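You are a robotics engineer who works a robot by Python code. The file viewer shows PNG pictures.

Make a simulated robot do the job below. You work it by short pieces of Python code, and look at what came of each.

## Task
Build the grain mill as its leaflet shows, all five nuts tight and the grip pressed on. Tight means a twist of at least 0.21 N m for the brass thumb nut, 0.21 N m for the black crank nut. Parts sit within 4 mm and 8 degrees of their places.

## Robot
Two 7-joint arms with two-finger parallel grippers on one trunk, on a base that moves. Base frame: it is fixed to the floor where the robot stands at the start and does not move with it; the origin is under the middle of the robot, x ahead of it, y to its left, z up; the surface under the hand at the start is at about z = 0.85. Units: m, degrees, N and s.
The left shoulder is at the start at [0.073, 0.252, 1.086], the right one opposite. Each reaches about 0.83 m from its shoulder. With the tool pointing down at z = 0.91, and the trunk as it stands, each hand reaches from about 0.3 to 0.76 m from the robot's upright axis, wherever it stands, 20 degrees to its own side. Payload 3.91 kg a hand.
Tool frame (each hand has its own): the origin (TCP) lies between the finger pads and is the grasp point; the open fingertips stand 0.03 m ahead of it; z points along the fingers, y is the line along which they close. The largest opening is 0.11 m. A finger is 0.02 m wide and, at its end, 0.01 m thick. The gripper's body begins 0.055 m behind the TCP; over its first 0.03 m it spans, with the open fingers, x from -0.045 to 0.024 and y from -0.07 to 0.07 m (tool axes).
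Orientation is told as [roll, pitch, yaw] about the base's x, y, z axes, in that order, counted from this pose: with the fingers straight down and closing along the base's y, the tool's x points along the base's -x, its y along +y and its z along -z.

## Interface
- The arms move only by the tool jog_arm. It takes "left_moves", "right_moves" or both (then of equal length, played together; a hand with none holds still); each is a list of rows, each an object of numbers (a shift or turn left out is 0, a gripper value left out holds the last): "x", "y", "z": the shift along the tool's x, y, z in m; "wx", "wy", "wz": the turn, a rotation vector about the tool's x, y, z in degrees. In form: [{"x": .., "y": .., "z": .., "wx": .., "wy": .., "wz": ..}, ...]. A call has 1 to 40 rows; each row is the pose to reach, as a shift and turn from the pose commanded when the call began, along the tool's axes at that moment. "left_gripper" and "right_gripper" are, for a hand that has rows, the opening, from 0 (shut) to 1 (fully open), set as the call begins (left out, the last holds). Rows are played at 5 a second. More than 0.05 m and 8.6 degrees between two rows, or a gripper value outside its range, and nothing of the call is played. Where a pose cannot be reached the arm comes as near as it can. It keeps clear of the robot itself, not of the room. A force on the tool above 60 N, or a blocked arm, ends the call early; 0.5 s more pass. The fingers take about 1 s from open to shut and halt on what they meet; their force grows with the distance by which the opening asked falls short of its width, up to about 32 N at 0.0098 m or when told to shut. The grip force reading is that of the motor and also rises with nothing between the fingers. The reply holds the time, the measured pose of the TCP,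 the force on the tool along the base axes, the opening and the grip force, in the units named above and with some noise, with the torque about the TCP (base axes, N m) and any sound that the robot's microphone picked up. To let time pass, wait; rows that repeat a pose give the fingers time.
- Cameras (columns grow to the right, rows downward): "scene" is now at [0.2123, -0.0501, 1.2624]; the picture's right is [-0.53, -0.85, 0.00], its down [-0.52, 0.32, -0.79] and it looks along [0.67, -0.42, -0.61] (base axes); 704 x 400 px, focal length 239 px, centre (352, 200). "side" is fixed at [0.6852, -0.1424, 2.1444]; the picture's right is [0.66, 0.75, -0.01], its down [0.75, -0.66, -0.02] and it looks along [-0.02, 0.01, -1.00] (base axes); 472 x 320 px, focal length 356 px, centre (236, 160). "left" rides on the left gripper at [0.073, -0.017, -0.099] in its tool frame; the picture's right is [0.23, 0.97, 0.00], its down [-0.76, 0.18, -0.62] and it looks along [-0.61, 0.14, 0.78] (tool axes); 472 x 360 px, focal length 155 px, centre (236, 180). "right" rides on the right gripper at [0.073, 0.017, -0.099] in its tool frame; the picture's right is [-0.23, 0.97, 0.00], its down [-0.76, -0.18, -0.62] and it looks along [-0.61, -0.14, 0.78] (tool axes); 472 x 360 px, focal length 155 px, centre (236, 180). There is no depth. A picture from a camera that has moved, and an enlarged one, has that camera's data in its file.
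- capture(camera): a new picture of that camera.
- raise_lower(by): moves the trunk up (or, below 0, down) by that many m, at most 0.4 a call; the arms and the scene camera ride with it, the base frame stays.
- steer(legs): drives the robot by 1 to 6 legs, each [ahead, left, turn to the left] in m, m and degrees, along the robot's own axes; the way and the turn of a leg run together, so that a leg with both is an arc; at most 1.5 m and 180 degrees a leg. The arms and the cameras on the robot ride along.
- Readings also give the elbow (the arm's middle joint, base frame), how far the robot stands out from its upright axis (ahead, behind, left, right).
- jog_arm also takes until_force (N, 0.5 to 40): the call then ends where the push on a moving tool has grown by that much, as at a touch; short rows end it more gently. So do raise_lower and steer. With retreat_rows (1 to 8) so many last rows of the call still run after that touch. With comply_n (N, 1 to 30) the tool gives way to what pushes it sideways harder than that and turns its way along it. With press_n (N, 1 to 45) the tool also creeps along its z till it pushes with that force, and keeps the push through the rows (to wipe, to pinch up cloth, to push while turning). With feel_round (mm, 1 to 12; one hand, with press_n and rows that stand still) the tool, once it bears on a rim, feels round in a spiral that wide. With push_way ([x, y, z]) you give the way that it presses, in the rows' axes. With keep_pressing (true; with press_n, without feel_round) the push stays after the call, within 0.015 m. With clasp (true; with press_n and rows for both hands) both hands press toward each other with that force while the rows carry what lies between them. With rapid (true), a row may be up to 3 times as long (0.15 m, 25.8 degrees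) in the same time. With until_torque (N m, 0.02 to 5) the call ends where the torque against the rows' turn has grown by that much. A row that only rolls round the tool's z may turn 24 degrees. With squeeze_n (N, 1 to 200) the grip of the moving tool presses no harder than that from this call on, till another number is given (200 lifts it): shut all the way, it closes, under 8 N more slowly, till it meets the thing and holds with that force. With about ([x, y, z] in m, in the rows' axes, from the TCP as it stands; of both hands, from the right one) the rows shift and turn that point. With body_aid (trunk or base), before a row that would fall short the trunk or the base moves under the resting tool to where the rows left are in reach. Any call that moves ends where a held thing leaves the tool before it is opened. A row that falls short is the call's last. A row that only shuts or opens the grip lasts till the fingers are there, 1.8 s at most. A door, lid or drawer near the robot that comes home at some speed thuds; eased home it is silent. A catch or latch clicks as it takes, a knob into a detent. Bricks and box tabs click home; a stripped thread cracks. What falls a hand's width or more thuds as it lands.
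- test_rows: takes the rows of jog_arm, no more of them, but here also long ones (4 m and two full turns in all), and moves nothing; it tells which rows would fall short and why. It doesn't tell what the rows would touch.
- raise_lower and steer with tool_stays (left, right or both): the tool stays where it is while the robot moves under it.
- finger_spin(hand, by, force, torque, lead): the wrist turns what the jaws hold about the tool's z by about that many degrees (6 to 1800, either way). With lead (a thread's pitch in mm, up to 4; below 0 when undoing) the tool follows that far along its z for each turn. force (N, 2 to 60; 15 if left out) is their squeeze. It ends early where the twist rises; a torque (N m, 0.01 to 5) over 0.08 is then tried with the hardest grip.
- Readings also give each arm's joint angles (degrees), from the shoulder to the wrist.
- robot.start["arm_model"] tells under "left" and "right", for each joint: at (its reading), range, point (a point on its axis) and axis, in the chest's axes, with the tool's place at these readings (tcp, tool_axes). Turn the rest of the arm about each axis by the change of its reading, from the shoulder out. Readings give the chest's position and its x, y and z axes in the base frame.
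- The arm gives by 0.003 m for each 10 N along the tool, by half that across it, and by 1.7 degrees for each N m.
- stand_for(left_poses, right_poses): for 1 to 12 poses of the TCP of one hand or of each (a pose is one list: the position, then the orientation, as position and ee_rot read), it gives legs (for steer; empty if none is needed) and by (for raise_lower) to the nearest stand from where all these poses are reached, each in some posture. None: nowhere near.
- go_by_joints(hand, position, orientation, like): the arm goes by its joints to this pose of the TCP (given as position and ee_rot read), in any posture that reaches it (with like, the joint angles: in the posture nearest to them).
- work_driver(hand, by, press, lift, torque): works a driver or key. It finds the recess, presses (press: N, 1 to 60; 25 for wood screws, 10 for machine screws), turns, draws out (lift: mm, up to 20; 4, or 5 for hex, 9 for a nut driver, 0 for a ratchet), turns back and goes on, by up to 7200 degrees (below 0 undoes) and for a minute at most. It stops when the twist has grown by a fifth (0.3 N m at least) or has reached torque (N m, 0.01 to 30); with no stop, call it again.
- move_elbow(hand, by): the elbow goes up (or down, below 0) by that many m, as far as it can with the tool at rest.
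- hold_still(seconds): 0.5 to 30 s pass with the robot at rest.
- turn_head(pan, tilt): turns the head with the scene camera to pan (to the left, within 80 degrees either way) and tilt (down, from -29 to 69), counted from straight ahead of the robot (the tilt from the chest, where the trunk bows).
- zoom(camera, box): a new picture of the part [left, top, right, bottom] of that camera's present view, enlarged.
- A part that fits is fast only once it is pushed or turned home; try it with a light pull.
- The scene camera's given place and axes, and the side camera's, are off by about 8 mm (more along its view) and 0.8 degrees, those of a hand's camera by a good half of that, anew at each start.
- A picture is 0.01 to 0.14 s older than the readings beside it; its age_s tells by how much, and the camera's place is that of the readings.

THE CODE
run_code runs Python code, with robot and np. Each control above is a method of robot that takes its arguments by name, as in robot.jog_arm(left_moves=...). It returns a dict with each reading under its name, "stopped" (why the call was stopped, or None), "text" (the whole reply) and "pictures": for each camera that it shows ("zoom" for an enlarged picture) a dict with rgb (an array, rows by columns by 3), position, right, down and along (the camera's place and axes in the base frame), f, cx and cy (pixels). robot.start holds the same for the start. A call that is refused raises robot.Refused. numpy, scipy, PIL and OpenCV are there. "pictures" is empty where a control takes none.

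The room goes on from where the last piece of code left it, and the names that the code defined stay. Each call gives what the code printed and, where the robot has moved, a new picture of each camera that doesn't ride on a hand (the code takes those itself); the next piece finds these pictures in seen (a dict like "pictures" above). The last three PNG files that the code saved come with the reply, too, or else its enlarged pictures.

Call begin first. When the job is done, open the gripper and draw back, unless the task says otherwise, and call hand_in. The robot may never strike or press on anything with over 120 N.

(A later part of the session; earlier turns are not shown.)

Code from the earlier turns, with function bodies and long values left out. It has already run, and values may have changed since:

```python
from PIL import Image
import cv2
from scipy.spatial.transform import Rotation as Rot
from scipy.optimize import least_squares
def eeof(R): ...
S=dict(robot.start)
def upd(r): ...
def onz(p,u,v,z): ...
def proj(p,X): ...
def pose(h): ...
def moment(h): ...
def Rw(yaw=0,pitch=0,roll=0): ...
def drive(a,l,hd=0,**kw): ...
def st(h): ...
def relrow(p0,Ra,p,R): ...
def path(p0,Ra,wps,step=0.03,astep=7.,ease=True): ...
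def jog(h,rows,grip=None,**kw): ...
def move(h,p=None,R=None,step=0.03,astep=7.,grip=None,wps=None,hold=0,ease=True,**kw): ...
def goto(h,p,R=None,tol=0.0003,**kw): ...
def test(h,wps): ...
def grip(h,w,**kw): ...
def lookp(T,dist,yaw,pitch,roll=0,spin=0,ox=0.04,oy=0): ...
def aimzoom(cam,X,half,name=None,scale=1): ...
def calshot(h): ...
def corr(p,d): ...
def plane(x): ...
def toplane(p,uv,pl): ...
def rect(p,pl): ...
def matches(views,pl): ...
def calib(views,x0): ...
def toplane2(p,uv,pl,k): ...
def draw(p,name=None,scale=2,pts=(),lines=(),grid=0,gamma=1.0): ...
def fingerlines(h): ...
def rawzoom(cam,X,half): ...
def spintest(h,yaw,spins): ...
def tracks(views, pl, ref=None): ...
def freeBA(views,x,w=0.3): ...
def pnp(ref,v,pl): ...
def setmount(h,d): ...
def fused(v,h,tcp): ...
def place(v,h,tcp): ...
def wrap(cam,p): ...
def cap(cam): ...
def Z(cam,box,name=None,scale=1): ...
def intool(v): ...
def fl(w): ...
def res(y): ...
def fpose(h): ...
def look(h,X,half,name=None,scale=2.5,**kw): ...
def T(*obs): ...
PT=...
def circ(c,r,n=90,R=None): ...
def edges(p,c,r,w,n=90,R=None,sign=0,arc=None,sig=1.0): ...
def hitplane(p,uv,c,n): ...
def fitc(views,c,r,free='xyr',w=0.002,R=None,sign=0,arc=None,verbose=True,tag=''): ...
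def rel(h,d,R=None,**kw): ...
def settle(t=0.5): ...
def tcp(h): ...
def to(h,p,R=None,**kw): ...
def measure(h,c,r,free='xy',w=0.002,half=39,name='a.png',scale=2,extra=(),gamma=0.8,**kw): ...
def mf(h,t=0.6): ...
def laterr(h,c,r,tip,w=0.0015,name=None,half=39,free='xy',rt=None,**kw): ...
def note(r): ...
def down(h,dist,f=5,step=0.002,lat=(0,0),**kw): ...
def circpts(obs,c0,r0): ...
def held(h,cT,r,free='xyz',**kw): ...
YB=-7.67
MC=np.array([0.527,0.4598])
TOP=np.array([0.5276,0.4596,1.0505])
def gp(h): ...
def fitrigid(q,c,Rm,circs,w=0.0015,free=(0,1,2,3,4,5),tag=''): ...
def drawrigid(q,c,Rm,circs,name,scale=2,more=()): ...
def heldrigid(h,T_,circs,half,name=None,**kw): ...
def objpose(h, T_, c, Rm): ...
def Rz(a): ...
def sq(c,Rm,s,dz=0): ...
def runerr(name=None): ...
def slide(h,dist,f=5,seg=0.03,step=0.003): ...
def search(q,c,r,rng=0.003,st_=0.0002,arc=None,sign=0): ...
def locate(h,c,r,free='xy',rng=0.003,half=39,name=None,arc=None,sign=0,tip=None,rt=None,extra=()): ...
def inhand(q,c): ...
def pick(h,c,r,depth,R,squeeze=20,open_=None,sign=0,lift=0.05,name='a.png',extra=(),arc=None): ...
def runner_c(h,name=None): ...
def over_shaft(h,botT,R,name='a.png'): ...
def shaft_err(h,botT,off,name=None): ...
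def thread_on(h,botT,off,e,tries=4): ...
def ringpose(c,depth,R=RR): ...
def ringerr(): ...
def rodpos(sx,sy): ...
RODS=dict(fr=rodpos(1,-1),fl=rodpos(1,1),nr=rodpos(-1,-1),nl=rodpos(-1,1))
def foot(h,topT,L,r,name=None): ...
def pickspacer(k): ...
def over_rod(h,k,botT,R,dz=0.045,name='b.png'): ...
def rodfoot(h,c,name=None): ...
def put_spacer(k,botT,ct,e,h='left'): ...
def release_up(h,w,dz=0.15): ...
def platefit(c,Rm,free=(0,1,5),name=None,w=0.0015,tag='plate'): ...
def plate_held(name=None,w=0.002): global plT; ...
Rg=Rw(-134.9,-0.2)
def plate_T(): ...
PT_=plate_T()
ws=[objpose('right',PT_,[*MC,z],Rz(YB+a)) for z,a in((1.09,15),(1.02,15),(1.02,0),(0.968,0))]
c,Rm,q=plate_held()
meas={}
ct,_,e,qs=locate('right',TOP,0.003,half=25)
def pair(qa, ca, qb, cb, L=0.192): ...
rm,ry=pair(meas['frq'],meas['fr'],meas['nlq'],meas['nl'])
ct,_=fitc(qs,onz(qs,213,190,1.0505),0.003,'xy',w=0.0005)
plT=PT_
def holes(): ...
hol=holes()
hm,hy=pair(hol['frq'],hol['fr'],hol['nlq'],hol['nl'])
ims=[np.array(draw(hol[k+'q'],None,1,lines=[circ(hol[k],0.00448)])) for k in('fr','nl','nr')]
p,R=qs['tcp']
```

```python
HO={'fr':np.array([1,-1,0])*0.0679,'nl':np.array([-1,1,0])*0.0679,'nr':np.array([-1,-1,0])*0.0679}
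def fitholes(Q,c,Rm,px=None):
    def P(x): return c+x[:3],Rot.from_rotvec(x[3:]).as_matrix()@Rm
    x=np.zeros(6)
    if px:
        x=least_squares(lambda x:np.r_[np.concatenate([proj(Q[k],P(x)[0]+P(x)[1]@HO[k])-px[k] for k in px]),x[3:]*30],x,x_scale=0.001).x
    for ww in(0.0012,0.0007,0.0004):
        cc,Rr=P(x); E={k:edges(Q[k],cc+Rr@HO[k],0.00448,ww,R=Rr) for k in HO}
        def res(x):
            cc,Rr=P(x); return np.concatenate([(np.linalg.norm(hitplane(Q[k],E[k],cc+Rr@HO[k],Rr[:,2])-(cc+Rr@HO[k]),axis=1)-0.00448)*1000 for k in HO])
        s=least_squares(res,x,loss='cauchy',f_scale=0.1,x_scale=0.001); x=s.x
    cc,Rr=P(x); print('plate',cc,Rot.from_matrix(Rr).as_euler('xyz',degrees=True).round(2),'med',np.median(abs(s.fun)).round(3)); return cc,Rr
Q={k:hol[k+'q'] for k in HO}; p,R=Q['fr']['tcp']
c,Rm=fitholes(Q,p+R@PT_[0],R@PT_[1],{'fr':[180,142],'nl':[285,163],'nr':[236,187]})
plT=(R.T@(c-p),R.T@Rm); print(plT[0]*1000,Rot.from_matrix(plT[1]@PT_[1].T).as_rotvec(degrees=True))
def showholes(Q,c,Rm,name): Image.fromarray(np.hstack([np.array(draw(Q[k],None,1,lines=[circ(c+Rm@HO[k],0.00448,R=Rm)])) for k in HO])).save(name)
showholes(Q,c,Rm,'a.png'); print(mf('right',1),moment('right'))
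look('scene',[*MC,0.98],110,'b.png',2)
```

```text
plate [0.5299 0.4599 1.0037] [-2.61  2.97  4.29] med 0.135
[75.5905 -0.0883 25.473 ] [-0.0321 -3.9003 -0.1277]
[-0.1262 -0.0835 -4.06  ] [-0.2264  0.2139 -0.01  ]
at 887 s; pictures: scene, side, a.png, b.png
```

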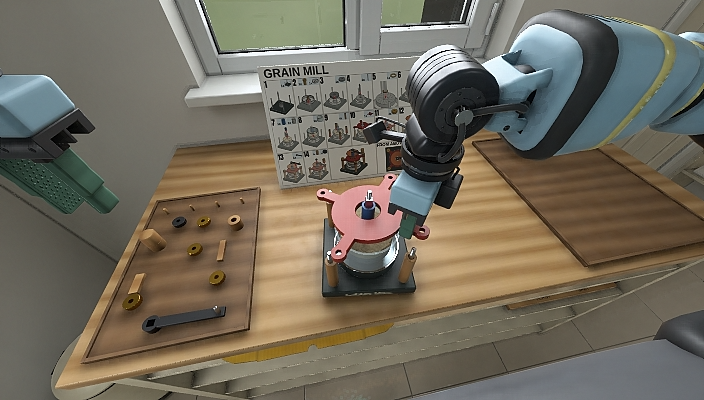

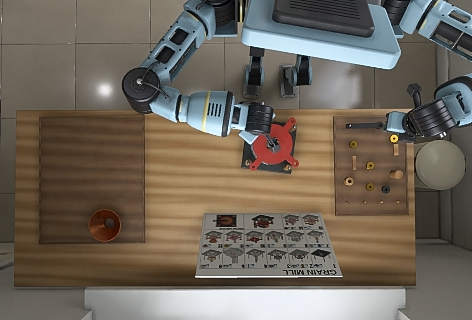

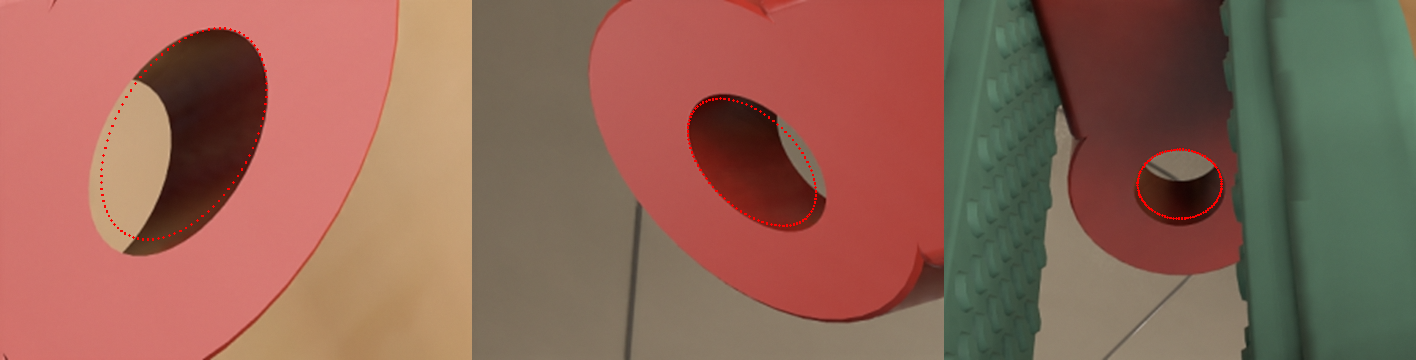

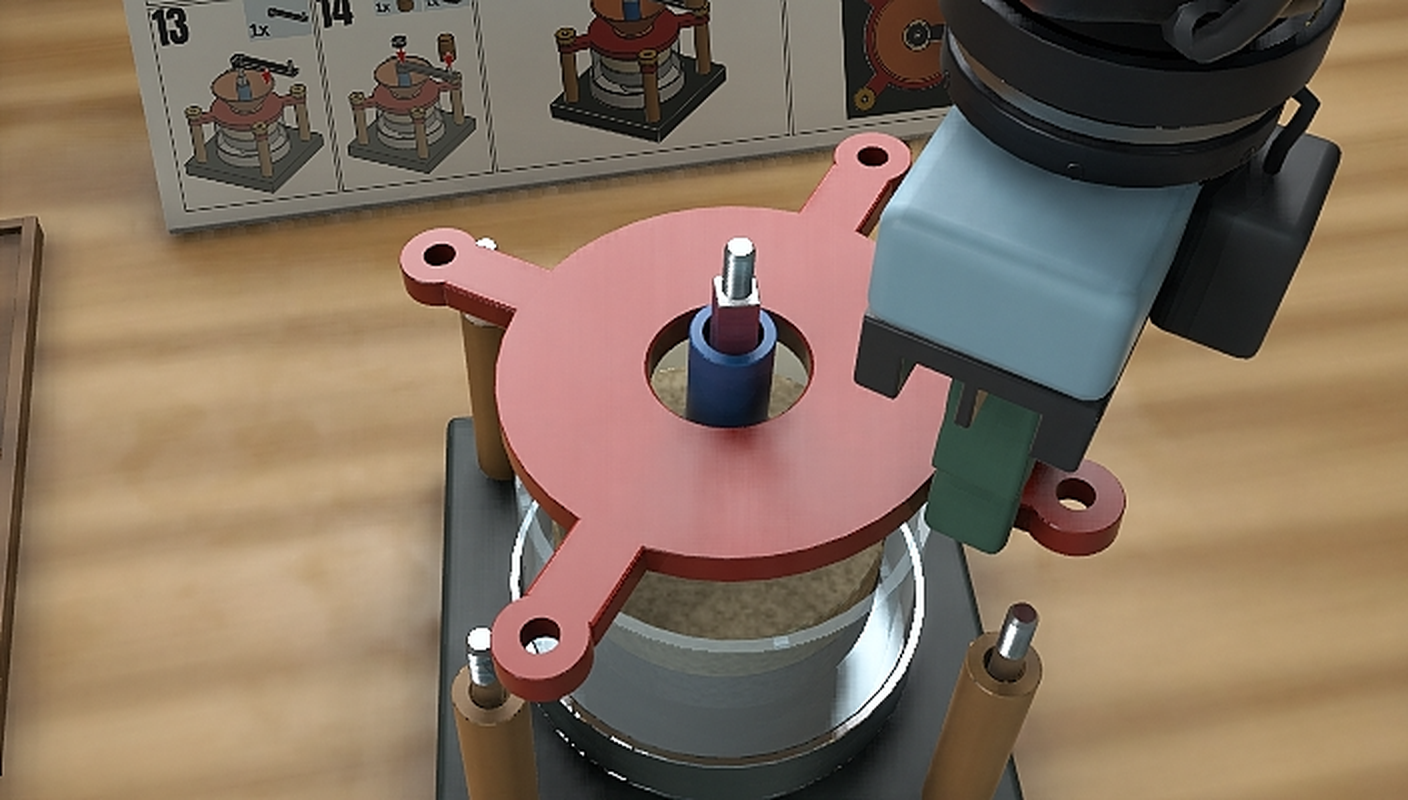

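```python
HR=[0.0049]
def fitholes(Q,c,Rm,fr=False,w=0.0012):
    def P(x): return c+x[:3],Rot.from_rotvec(x[3:6]).as_matrix()@Rm
    x=np.zeros(7)
    for ww in(w,0.0007,0.0004,0.0004):
        cc,Rr=P(x); E={k:edges(Q[k],cc+Rr@HO[k],HR[0]+x[6],ww,R=Rr) for k in HO}
        def res(x):
            cc,Rr=P(x); return np.r_[np.concatenate([(np.linalg.norm(hitplane(Q[k],E[k],cc+Rr@HO[k],Rr[:,2])-(cc+Rr@HO[k]),axis=1)-HR[0]-x[6])*1000 for k in HO]),0 if fr else x[6]*1e5]
        s=least_squares(res,x,loss='soft_l1',f_scale=0.1,x_scale=0.001); x=s.x
    cc,Rr=P(x); print('plate',cc,Rot.from_matrix(Rr).as_euler('xyz',degrees=True).round(2),'med',np.median(abs(s.fun)).round(3),'d',(HR[0]+x[6])*2000)
    if fr: HR[0]+=x[6]
    return cc,Rr
c,Rm=fitholes(Q,c,Rm,True); plT=(R.T@(c-p),R.T@Rm)
def showholes(Q,c,Rm,name): Image.fromarray(np.hstack([np.array(draw(Q[k],None,1,lines=[circ(c+Rm@HO[k],HR[0],R=Rm)])) for k in HO])).save(name)
def plate_now(name=None):
    global plT
    p,R=tcp('right'); c=p+R@plT[0]; Rm=R@plT[1]; Q={k:look('right',c+Rm@HO[k],25) for k in HO}; p,R=Q['fr']['tcp']
    c,Rm=fitholes(Q,p+R@plT[0],R@plT[1],w=0.002); plT=(R.T@(c-p),R.T@Rm); print('   in hand',plT[0]*1000,Rot.from_matrix(plT[1]@PT_[1].T).as_rotvec(degrees=True))
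    if name: showholes(Q,c,Rm,name)
    return c,Rm
def slowto(h,p,R,n=12,**kw):
    p0,Ra=pose(h); pf=tcp(h)[0]; w=Rot.from_matrix(Ra.T@R).as_rotvec(); D=np.array(p)-pf
    ts=0.5-0.5*np.cos(np.pi*np.arange(1,n+1)/n)
    r=jog(h,[relrow(p0,Ra,p0+D*t,Ra@Rot.from_rotvec(w*t).as_matrix()) for t in ts],**kw); settle(); return r
slowto('right',*objpose('right',plT,[*rm[:2],1.007],Rz(4.3)),n=14)
c,Rm=plate_now('a.png')
```

```text
plate [0.5298 0.4597 1.0032] [-2.96  3.34  4.23] med 0.013 d 9.722978114300934
plate [0.5254 0.4607 1.0069] [ 0.09 -0.08  4.29] med 0.012 d 9.722970187366773
   in hand [75.3557 -0.065  25.9374] [-0.0076 -4.4323 -0.078 ]
at 890 s; pictures: scene, side, a.png
```

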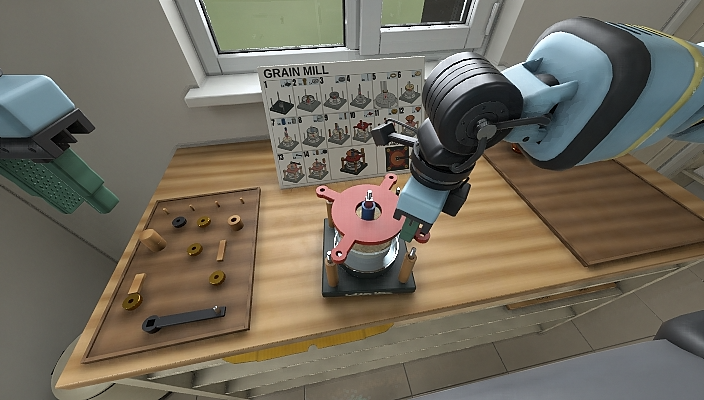

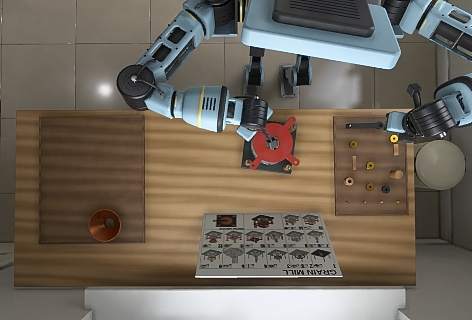

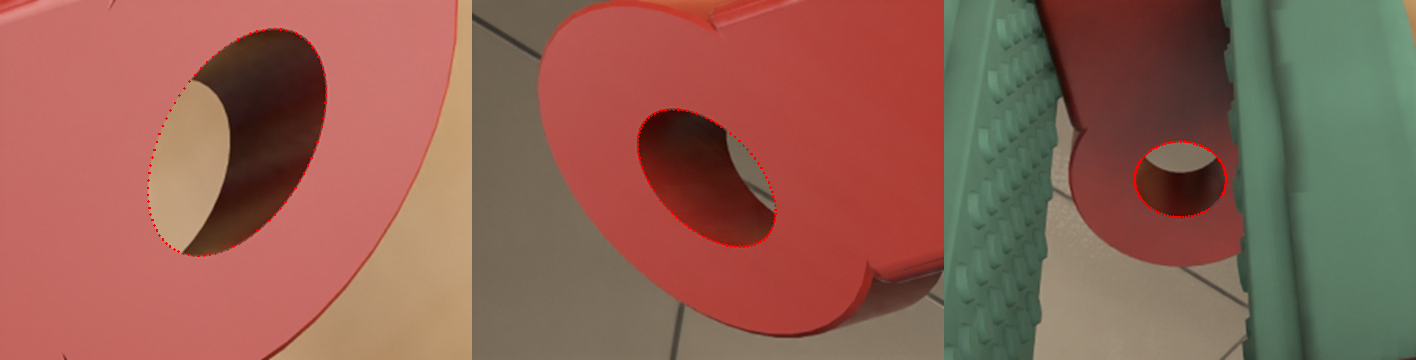

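```python
for k in('fr','nl'): meas[k],_,e,meas[k+'q']=locate('right',np.r_[RODS[k][:2],0.985],0.003,half=25)
rm,ry=pair(meas['frq'],meas['fr'],meas['nlq'],meas['nl']); print('rods',rm,ry)
def shafttop(h,g,name=None):
    q=look(h,g,25); best=None
    for dx in(-0.0016,-0.0008,0,0.0008,0.0016):
        for dy in(-0.0016,-0.0008,0,0.0008,0.0016):
            try: ct,_=fitc(q,np.array(g)+[dx,dy,0],0.003,'xy',w=0.0006,verbose=False)
            except Exception: continue
            E=edges(q,ct,0.003,0.0003); sc=(abs(np.linalg.norm(hitplane(q,E,ct,np.array([0,0,1.]))-ct,axis=1)-0.003)<0.0001).sum() if len(E) else 0
            if best is None or sc>best[0]: best=(sc,ct)
            if best[0]>=86: break
        if best and best[0]>=86: break
    ct,_=fitc(q,best[1],0.003,'xyz',w=0.0004,verbose=False); print('   shaft top',ct,best[0])
    if name: draw(q,name,1.5,lines=[circ(ct,0.003)])
    return ct
ct=shafttop('right',np.r_[rm[:2]+[-0.0007,0.0005],1.0507]); offS=rm-ct; print(offS*1000)
slowto('right',*objpose('right',plT,[*rm[:2],rm[2]+0.010+0.006],Rz(ry)),n=16)
c,Rm=plate_now(); ct=shafttop('right',ct,'a.png'); e=ct+offS-c; print('err',e*1000)
look('scene',[*MC,0.98],110,'b.png',2)
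```

```text
c [0.5854 0.3843 0.985 ] d 6.00 good 90 tool [55.11 95.29 46.31] err [110.34 -17.98 -42.03]
  c [0.4682 0.5375 0.985 ] d 6.00 good 90 tool [ 94.41 -93.51  49.36] err [ -6.86 135.21 -42.03]
rods [0.5268 0.4608 0.9857] -7.5815405001085665
   shaft top [0.5262 0.4615 1.0507] 89
[  0.6273  -0.7076 -65.0456]
plate [0.5266 0.4613 1.0011] [-0.08  0.11 -7.09] med 0.014 d 9.723042752482172
   in hand [75.3546 -0.0783 25.9757] [-0.0195 -4.4517 -0.0798]
   shaft top [0.5264 0.461  1.0506] 88
err [  0.4192  -0.9919 -15.5643]
at 894 s; pictures: scene, side, a.png, b.png
```

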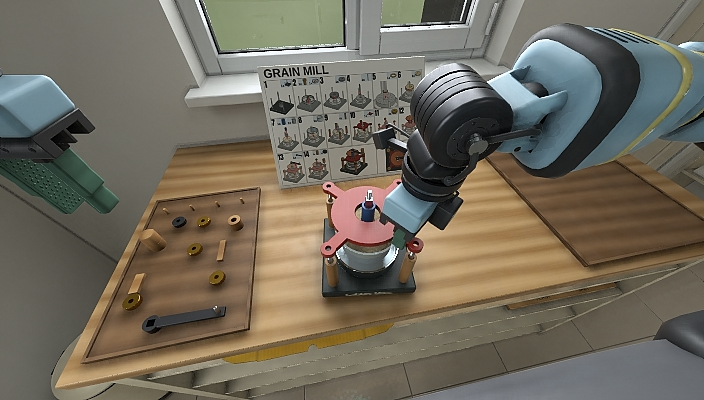

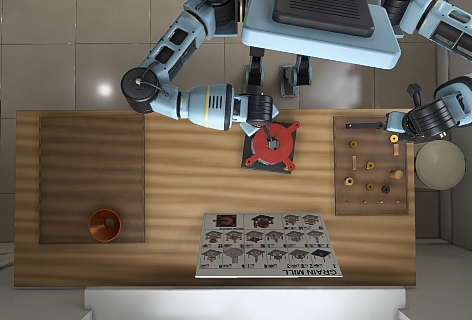

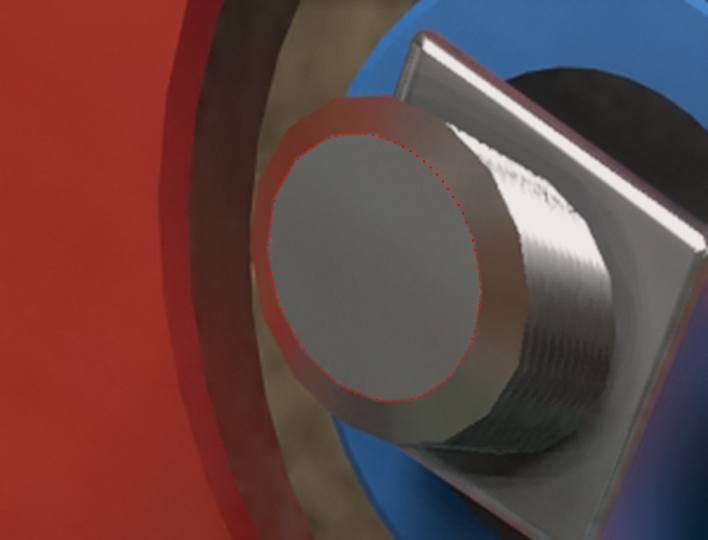

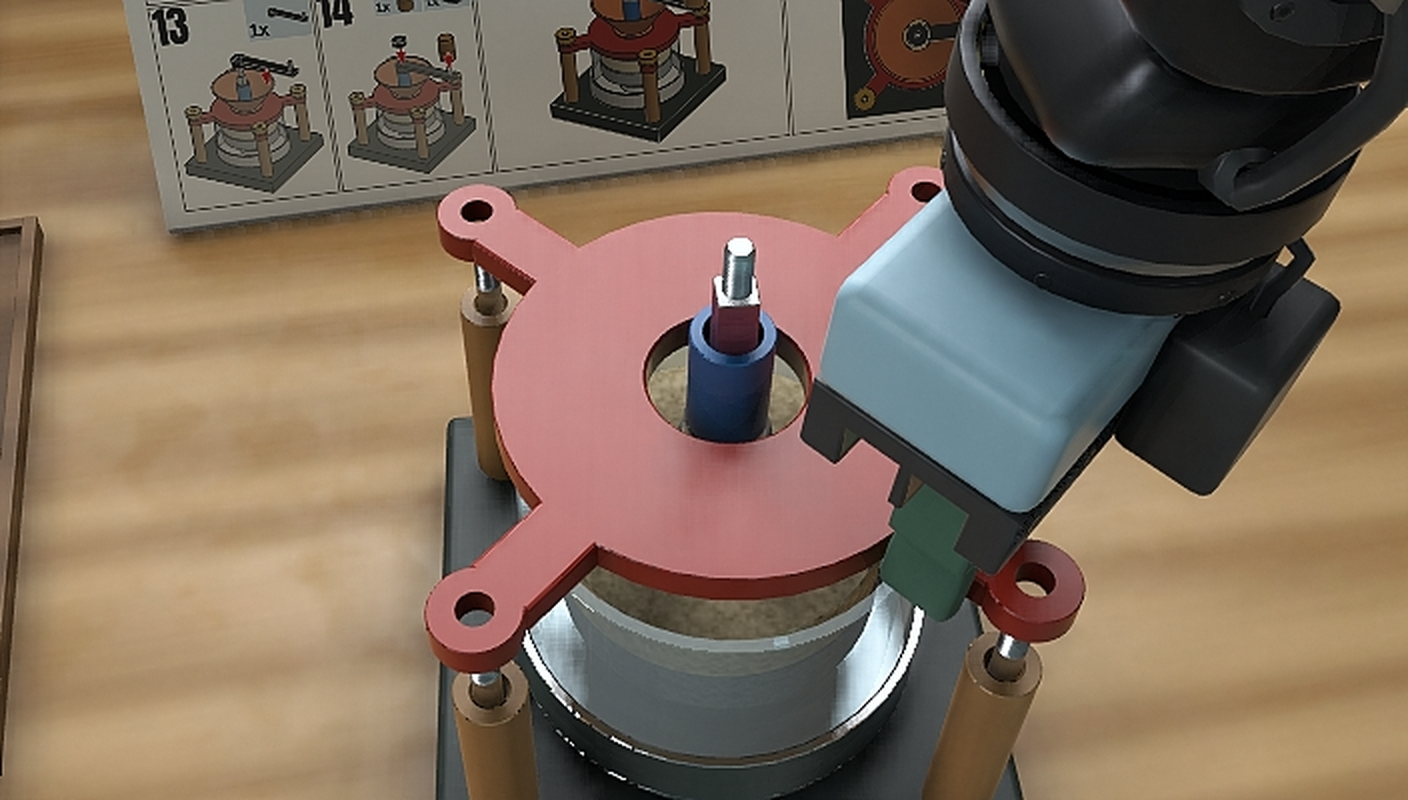

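```python
def platefix(c,Rm,e,dz=0,n=6,**kw):
    p,R=tcp('right'); D=Rz(ry)@Rm.T; 
    return slowto('right',c+np.array([e[0],e[1],dz])+D@(p-c),D@R,n=n,**kw)
platefix(c,Rm,e,-0.002)
c,Rm=plate_now(); ct=shafttop('right',ct); e=ct+offS-c; print('err',e*1000)
yerr=Rot.from_matrix(Rm).as_euler('xyz',degrees=True)[2]-ry
if np.linalg.norm(e[:2])>0.0008 or abs(yerr)>0.3:
    platefix(c,Rm,e*0.8); c,Rm=plate_now(); ct=shafttop('right',ct); e=ct+offS-c; print('err',e*1000)
r,p,F=down('right',0.012,2.5,step=0.001,lat=e[:2]*0.6)
look('scene',[*MC,0.98],110,'b.png',2)
```

```text
plate [0.5271 0.459  0.9999] [ 0.07 -0.05 -7.68] med 0.014 d 9.723023953599025
   in hand [75.3543 -0.0752 25.9931] [-0.0166 -4.4614 -0.0801]
   shaft top [0.5275 0.4607 1.0507] 85
err [  1.0575   0.9698 -14.2313]
plate [0.5272 0.4607 0.9996] [ 0.05 -0.06 -7.6 ] med 0.013 d 9.7229931749242
   in hand [75.354  -0.0786 26.0062] [-0.0191 -4.4712 -0.0805]
   shaft top [0.5263 0.4608 1.0508] 89
err [ -0.3432  -0.6083 -13.842 ]
   down: stopped False tcp [0.4666 0.4127 1.0087] F [-0.5 -0.  -3.9] M [-0.17  0.27  0.01]
at 902 s; pictures: scene, side, b.png
```

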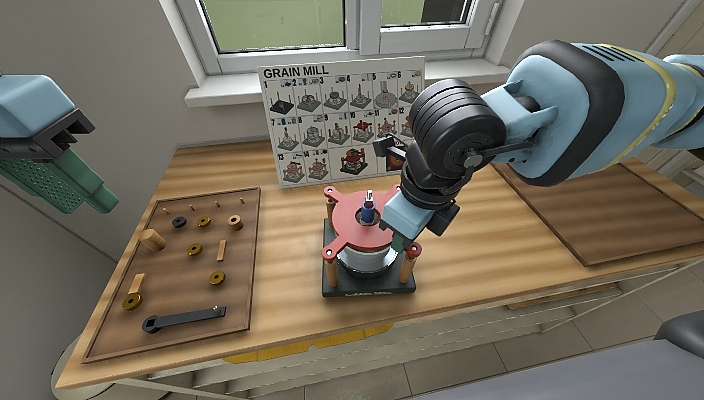

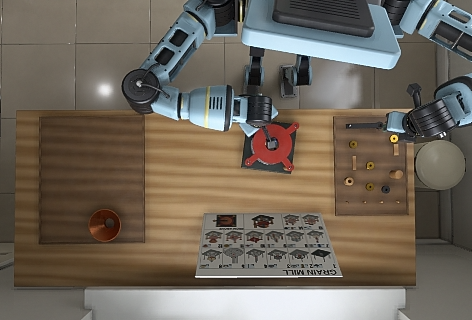

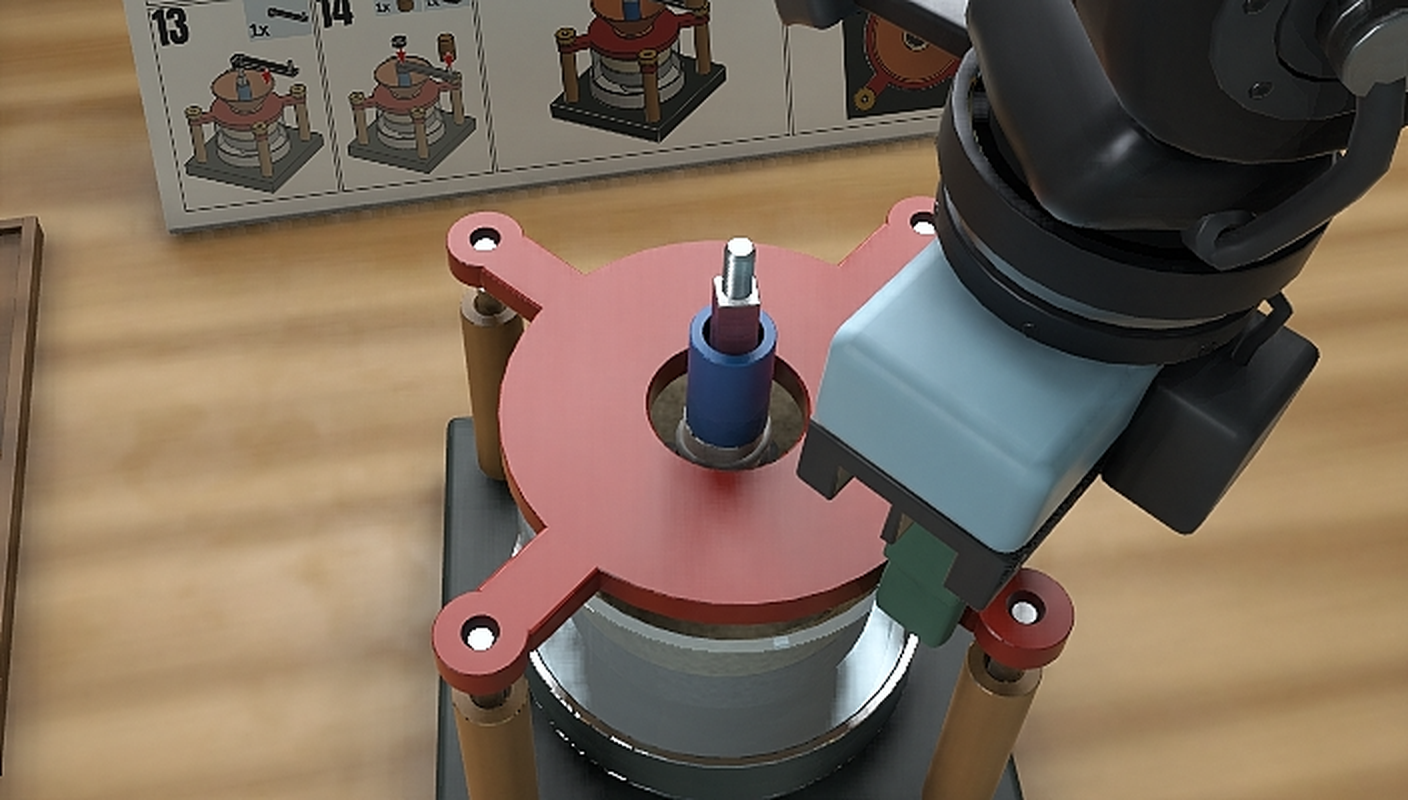

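```python
r,p,F=down('right',0.024,3.5,step=0.001); p,R=tcp('right'); print('plate top',(p+R@plT[0])[2])
if (p+R@plT[0])[2]<0.9705:
    grip('right',0.032); settle(); rel('right',[0,0,0.05],step=0.012); rel('right',[0,0,0.10]); 
    move('right',wps=[([0.46,0.30,1.15],Rw(-90,0)),([0.50,0.24,1.15],Rw(0))])
look('scene',[*MC,0.96],100,'b.png',2)
```

```text
>> stopped in row 21 (right hand): force
   down: stopped True tcp [0.4666 0.4128 0.9894] F [-0.  -0.1 -2.8] M [-0.17  0.25 -0.01]
plate top 0.9691937921470661
at 917 s; pictures: scene, side, b.png
```

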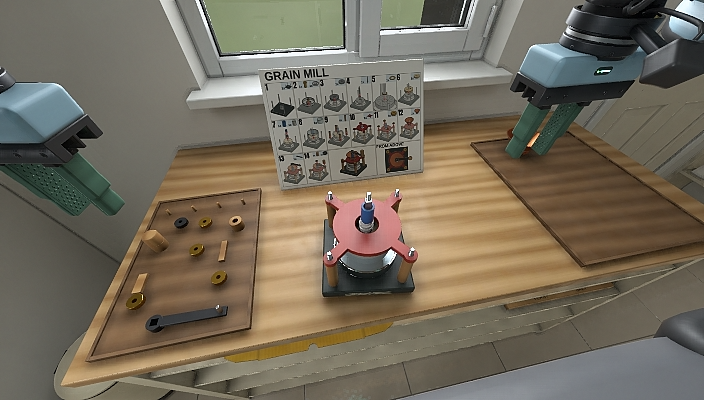

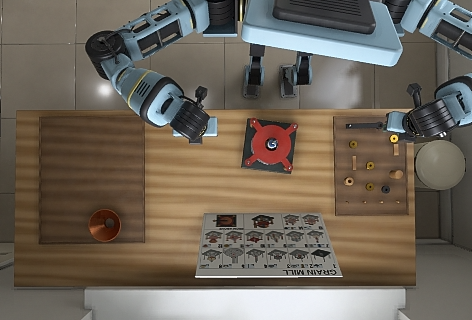

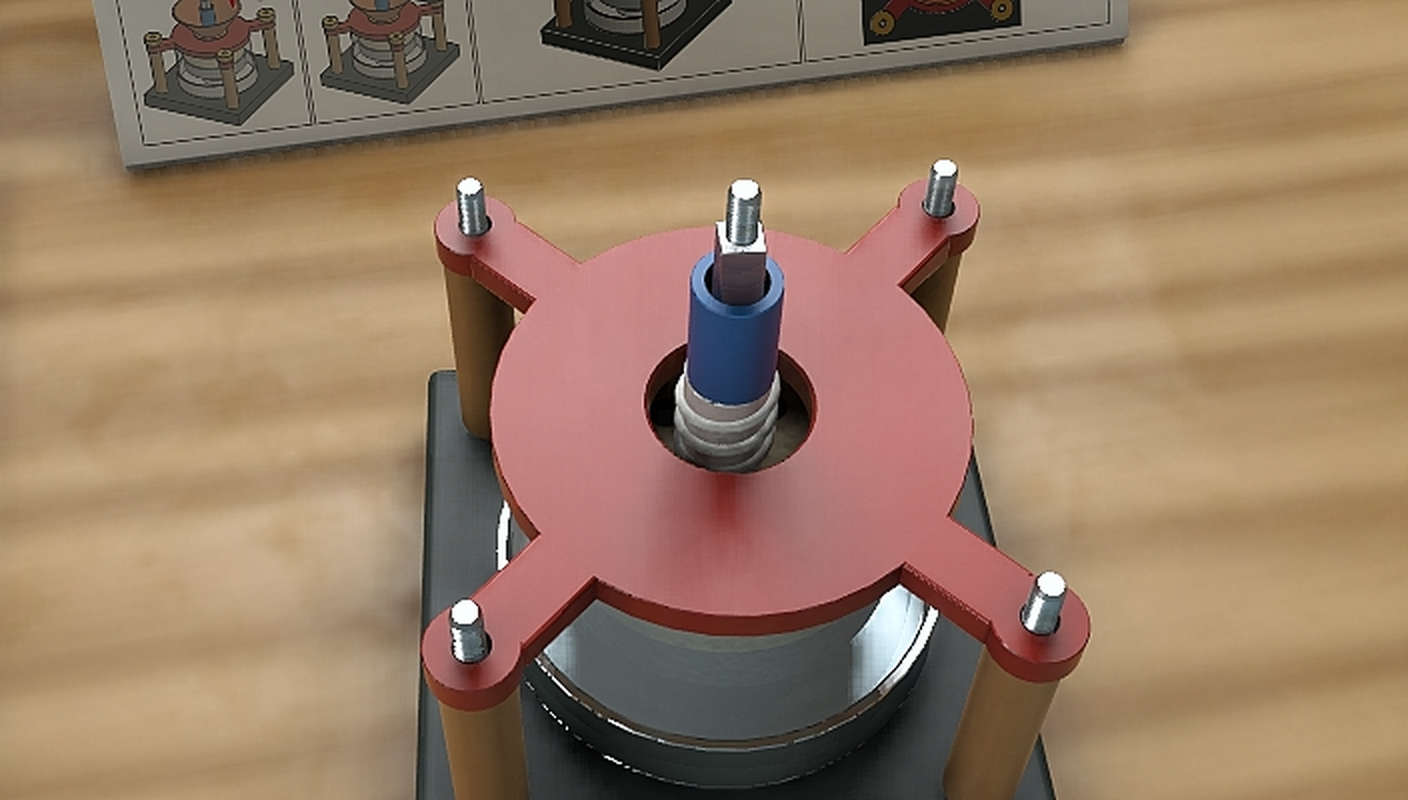

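```python
drive(0.075,0.43); upd(robot.turn_head(pan=10,tilt=50))
def picknut(k,yaw=0,zt=0.8735):
    c=np.r_[PT[k][:2],zt]
    move('left',[c[0],c[1],1.06],Rw(yaw),grip=0.04/0.11); to('left',[c[0],c[1],0.935],Rw(yaw),step=0.025); settle()
    return c
c=picknut('nutC')
c,r,e,q=locate('left',c,0.0041,'xyr',sign=1,name='a.png',extra=[(0,0.0137),(-0.009,0.0137),(-0.0155,0.008)])
look('scene',PT['nutA'],30,'b.png',1.5)
```

```text
drive None [0.0744 0.4305 0.2   ]
  c [0.5998 0.8198 0.8735] d 8.47 good 90 tool [ 1.85 -0.98 63.74] err [ -1.86  -1.03 -63.74]
at 924 s; pictures: scene, side, a.png, b.png
```

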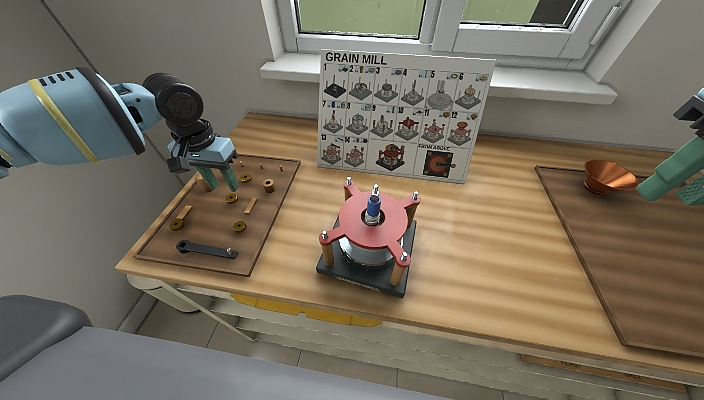

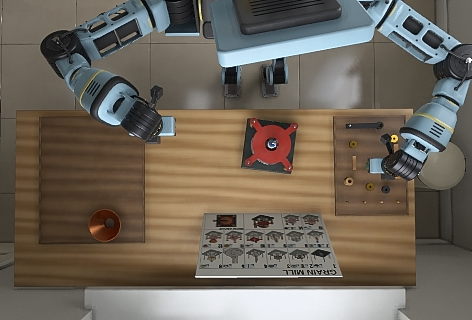

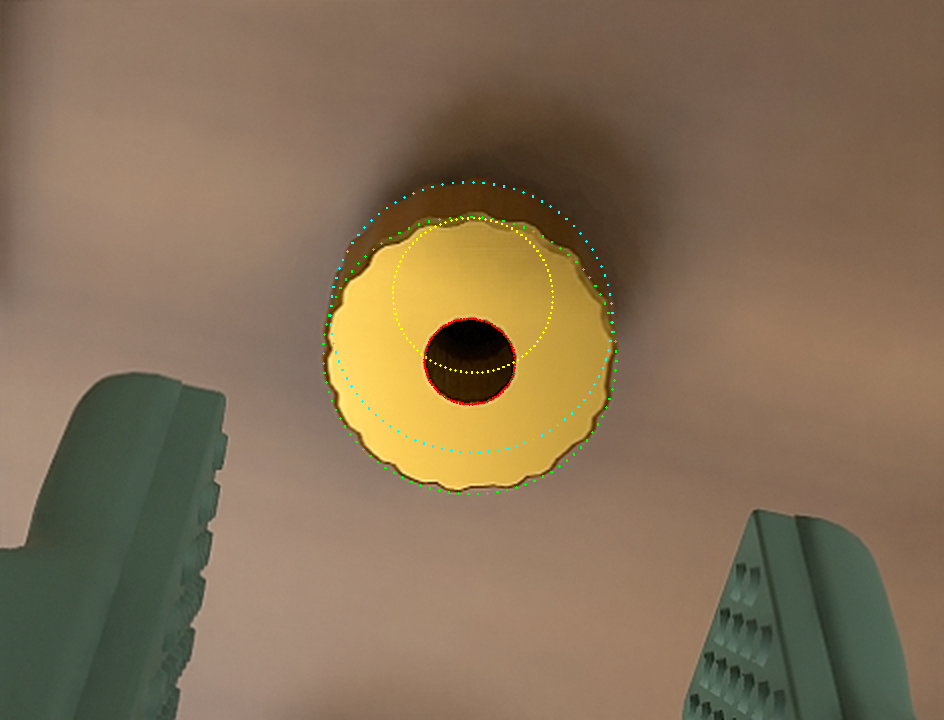

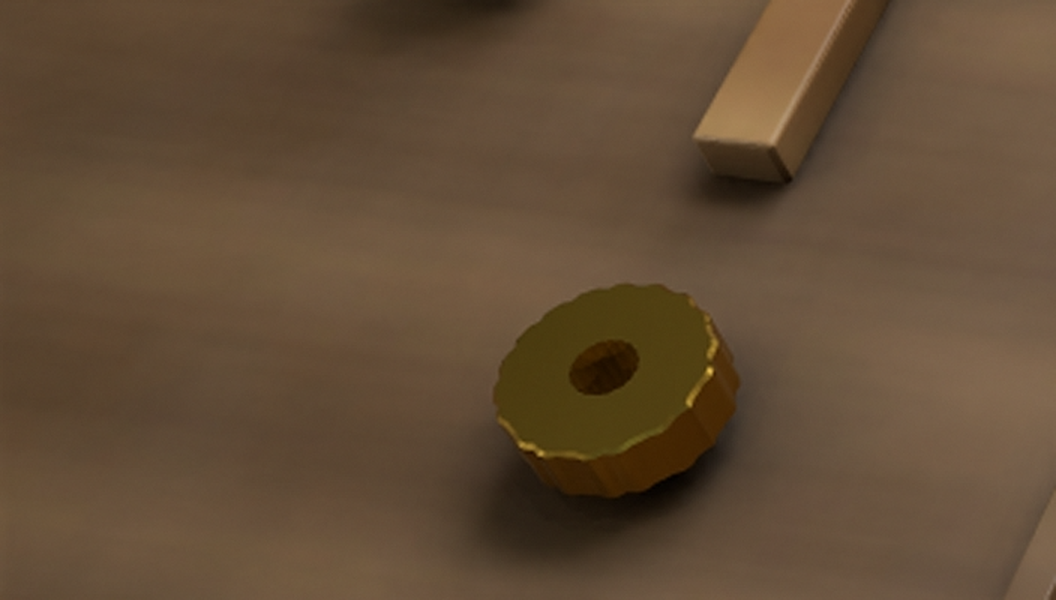

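```python
nT=pick('left',c,0.00423,0.010,Rw(0),open_=0.038,sign=1,lift=0.04,name=None)
botT=nT+[0,0,0.0155]
k='fl'; RODS[k][2]=0.9845
move('left',wps=[([0.60,0.80,1.09],Rw(0)),([*RODS[k][:2]+[0,0.02],1.09],Rw(YB))])
ct,e=over_rod('left',k,botT,Rw(YB),dz=0.028,name='a.png')
rel('left',[e[0],e[1],e[2]+0.005],step=0.008); settle()
look('left',ct,39,'b.png',2,lines=[circ(ct,0.003),circ([*ct[:2],0.9685],0.0115),circ([*ct[:2],0.9685],0.00486)],gamma=0.8)
```

```text
c [0.5998 0.8198 0.8735] d 8.46 good 89 tool [ 1.86 -0.98 63.74] err [ -1.87  -1.03 -63.74]
  c [0.5995 0.82   0.8735] d 8.46 good 90 tool [-1.13 -0.5  35.57] err [  1.08  -0.36 -35.58]
   down: stopped False tcp [0.5982 0.8203 0.8932] F [ 0.2 -0.2  0.3] M [-0.01 -0.02 -0.03]
  c [0.5993 0.8198 0.8735] d 8.46 good 90 tool [-1.17 -0.48 19.68] err [  1.15  -0.41 -19.68]
left p [0.5984 0.8196 0.8925] rpy [0.2 0.1 0.1] F [ 0.4 -0.6  0.5] M [0.02 0.01 0.  ] w 0.0253 gf 19.2 j [114.3, 59.4, -101.4, 91.7, 89.2, -78.2, 32.4]
  c [0.5992 0.82   0.8735] d 8.46 good 86 tool [-0.99 -0.34 19.68] err [  0.96  -0.27 -19.68]
  c [0.5991 0.8224 0.912 ] d 8.46 good 76 tool [-1.02 -0.31 19.68] err [  1.01  -0.23 -19.68]
left p [0.5985 0.8229 0.9307] rpy [0.2 0.1 0.1] F [-0.2  0.1 -0.6] M [0.   0.   0.01] w 0.0253 gf 19.0 j [118.8, 60.2, -100.9, 92.8, 91.4, -82.5, 32.3]
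left p [0.6025 0.5175 1.0468] rpy [ 0.  -0.3 -7.7] F [-0.6 -0.2 -0.9] M [-0.01  0.01 -0.02] w 0.0253 gf 19.4 j [122.8, 22.8, -86.9, 88.1, 96.8, -96.2, 58.1]
  c [0.6044 0.5179 0.9845] d 6.00 good 78 tool [-1.41 -0.21 62.69] err [  0.54   0.02 -27.51]
at 940 s; pictures: scene, side, a.png, b.png
```

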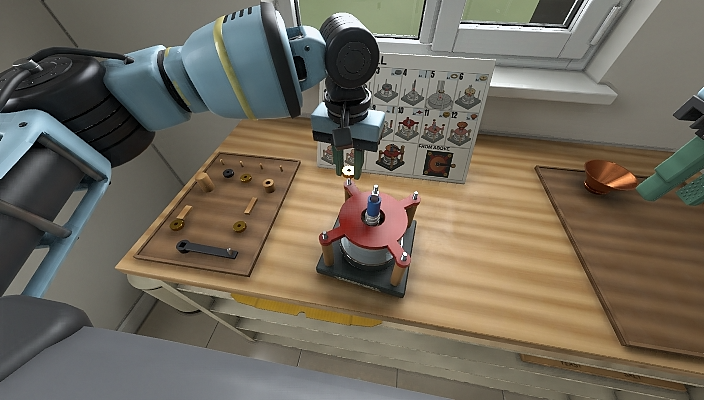

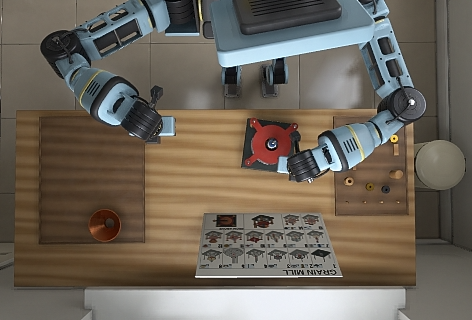

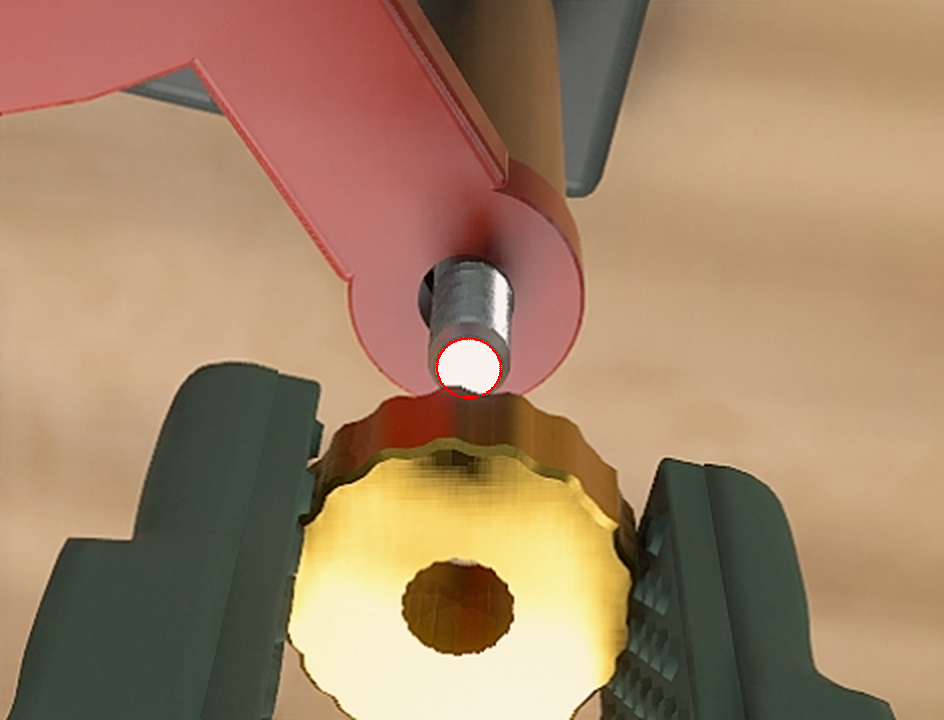

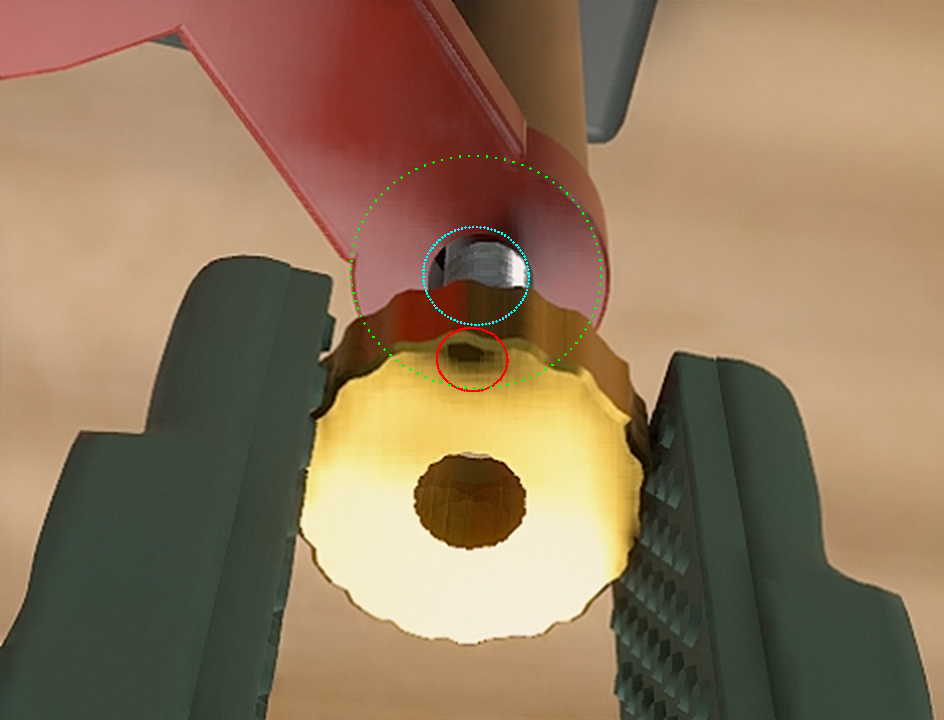

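```python
def rectz(q,c,z,half=0.04,res=0.0002):
    g=np.arange(-half,half,res); X,Y=np.meshgrid(g+c[0],g+c[1]); Pw=np.stack([X,Y,np.full_like(X,z)],-1)
    uv=(proj(q,Pw)-0.5).astype(np.float32); H_,W_=q['rgb'].shape[:2]
    ok=(uv[...,0]>2)&(uv[...,0]<W_-3)&(uv[...,1]>2)&(uv[...,1]<H_-3)
    im=cv2.remap(q['rgb'],uv[...,0],uv[...,1],cv2.INTER_LINEAR).astype(np.float32)+5
    # hide the hand and what it holds
    p,R=q['tcp']; m=np.zeros((H_,W_),np.uint8)
    for box in([(-0.02,0.02),(-0.032,0.032),(-0.06,0.034)],[(-0.05,0.026),(-0.08,0.08),(-0.09,-0.05)]):
        cs=np.array([[a,b,d] for a in box[0] for b in box[1] for d in box[2]]); hull=cv2.convexHull(np.clip(proj(q,p+cs@R.T),-5000,5000).astype(np.int32)); cv2.fillConvexPoly(m,hull,1)
    ok&=cv2.remap(m,uv[...,0],uv[...,1],cv2.INTER_NEAREST)==0
    red=np.log(im[...,0]/im[...,1])-0.6*np.log(im[...,1]/im[...,2]); red=np.clip((red-0.2)/0.3,0,1)
    return cv2.GaussianBlur(red,(0,0),1.5),cv2.erode(ok.astype(np.uint8),np.ones((9,9),np.uint8)).astype(np.float32)
def track(q0,q1,c,z=0.9685,res=0.0002):
    a,ma=rectz(q0,c,z); b,mb=rectz(q1,c,z); n=16; sc=np.zeros((2*n+1,2*n+1))
    m=ma*cv2.erode(mb,np.ones((2*n+1,2*n+1),np.uint8)); m[:n]=0;m[-n:]=0;m[:,:n]=0;m[:,-n:]=0
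    for i in range(-n,n+1):
        for j in range(-n,n+1): sc[i+n,j+n]=(np.abs(np.roll(b,(-i,-j),(0,1))-a)*m).sum()
    i,j=np.unravel_index(np.argmin(sc),sc.shape); return np.array([(j-n)*res,(i-n)*res,0]),np.hstack([a*ma,b*mb])
def wide(h,c): return look(h,np.r_[c[:2],0.9685],60)
rel('left',[0,0,0.027],step=0.01); settle()
ct,_,e,q=locate('left',ct,0.003,tip=botT); Q0=wide('left',ct)
def nuterr(h='left'):
    q=wide(h,ct); d,im=track(Q0,q,ct); p,R=q['tcp']; e=ct+d-(p+R@botT); print('   shift',(d*1000).round(1),'err',(e*1000).round(2)); return e,im,q
rel('left',[e[0],e[1],e[2]+0.004],step=0.008); settle()
e,im,q=nuterr(); Image.fromarray((im*255).astype(np.uint8)).save('a.png')
d,_=track(Q0,q,ct); look('left',ct,39,'b.png',1.5,lines=[circ(ct+d,0.003),circ(np.r_[(ct+d)[:2],0.9685],0.004)],gamma=0.8)
```

```text
c [0.6042 0.5188 0.9845] d 6.00 good 90 tool [-0.71  0.16 67.95] err [ -0.12   0.45 -32.77]
   shift [-1.   0.8  0. ] err [ 0.72 -0.35 -3.63]
at 944 s; pictures: scene, side, a.png, b.png
```

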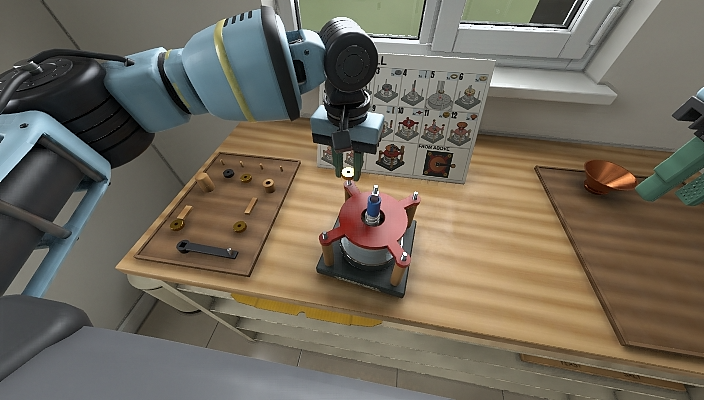

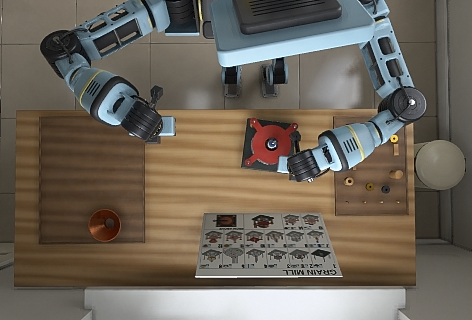

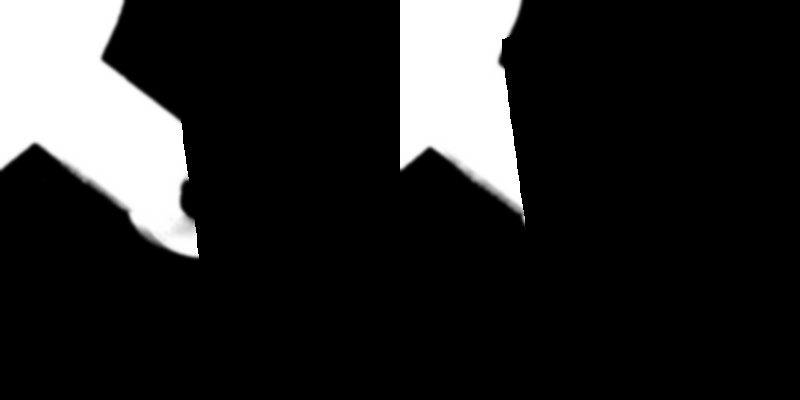

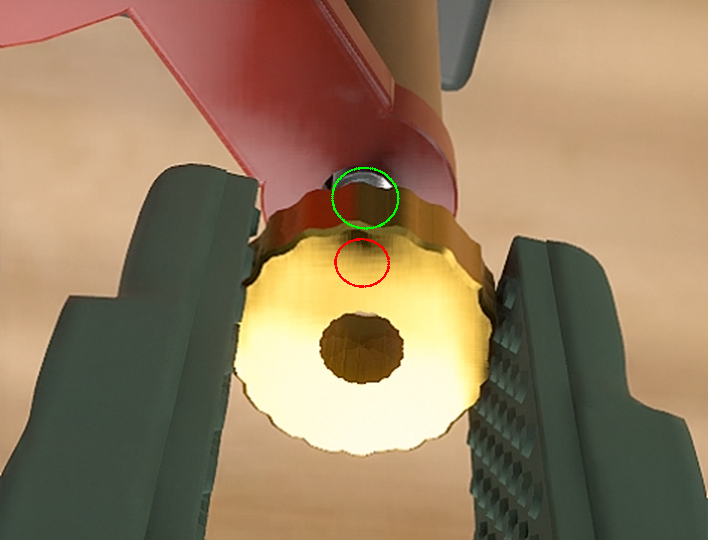

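```python
import inspect
print(S.keys())
st('left')
e,im,q=nuterr('left')
print(e*1000)
```

```text
dict_keys(['stopped', 'text', 't', 'left_position', 'left_ee_rot', 'left_contact_force', 'left_moment', 'left_gripper_width', 'left_gripper_force', 'left_joint angles', 'left_elbow', 'right_position', 'right_ee_rot', 'right_contact_force', 'right_moment', 'right_gripper_width', 'right_gripper_force', 'right_joint angles', 'right_elbow', 'trunk travel left (down, up)', 'robot x, y, heading', 'stands out', 'chest position', 'chest axes', 'head pan, tilt', 'pictures', 'arm_model', 'left_mean force', 'right_mean force', 'right hand out of reach, approached as far as the arm can', "right joints allow a turn about the tool's z of", "left joints allow a turn about the tool's z of", 'stopped in row 14 (left hand)', 'stopped in row 8 (left hand)', 'stopped in row 9 (right hand)', 'stopped in row 11 (right hand)', 'stopped in row 12 (right hand)', 'left hand out of reach, approached as far as the arm can', 'stopped in row 17 (left hand)', 'stopped in row 11 (left hand)', 'stopped in row 19 (right hand)', 'stopped in row 9 (left hand)', 'stopped in row 18 (right hand)', 'stopped in row 10 (left hand)', 'stopped in row 16 (right hand)', 'stopped in row 21 (right hand)'])
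left p [0.6011 0.5201 1.0234] rpy [-0.  -0.2 -7.6] F [ 0.4  0.5 -0.4] M [-0.   -0.01 -0.01] w 0.0253 gf 18.7 j [120.5, 23.3, -88.1, 89.1, 94.9, -94.0, 58.4]
   shift [-1.   0.8  0. ] err [ 0.72 -0.35 -3.63]
[ 0.7166 -0.3463 -3.6344]
at 944 s; pictures: 1608_zoom.png
```

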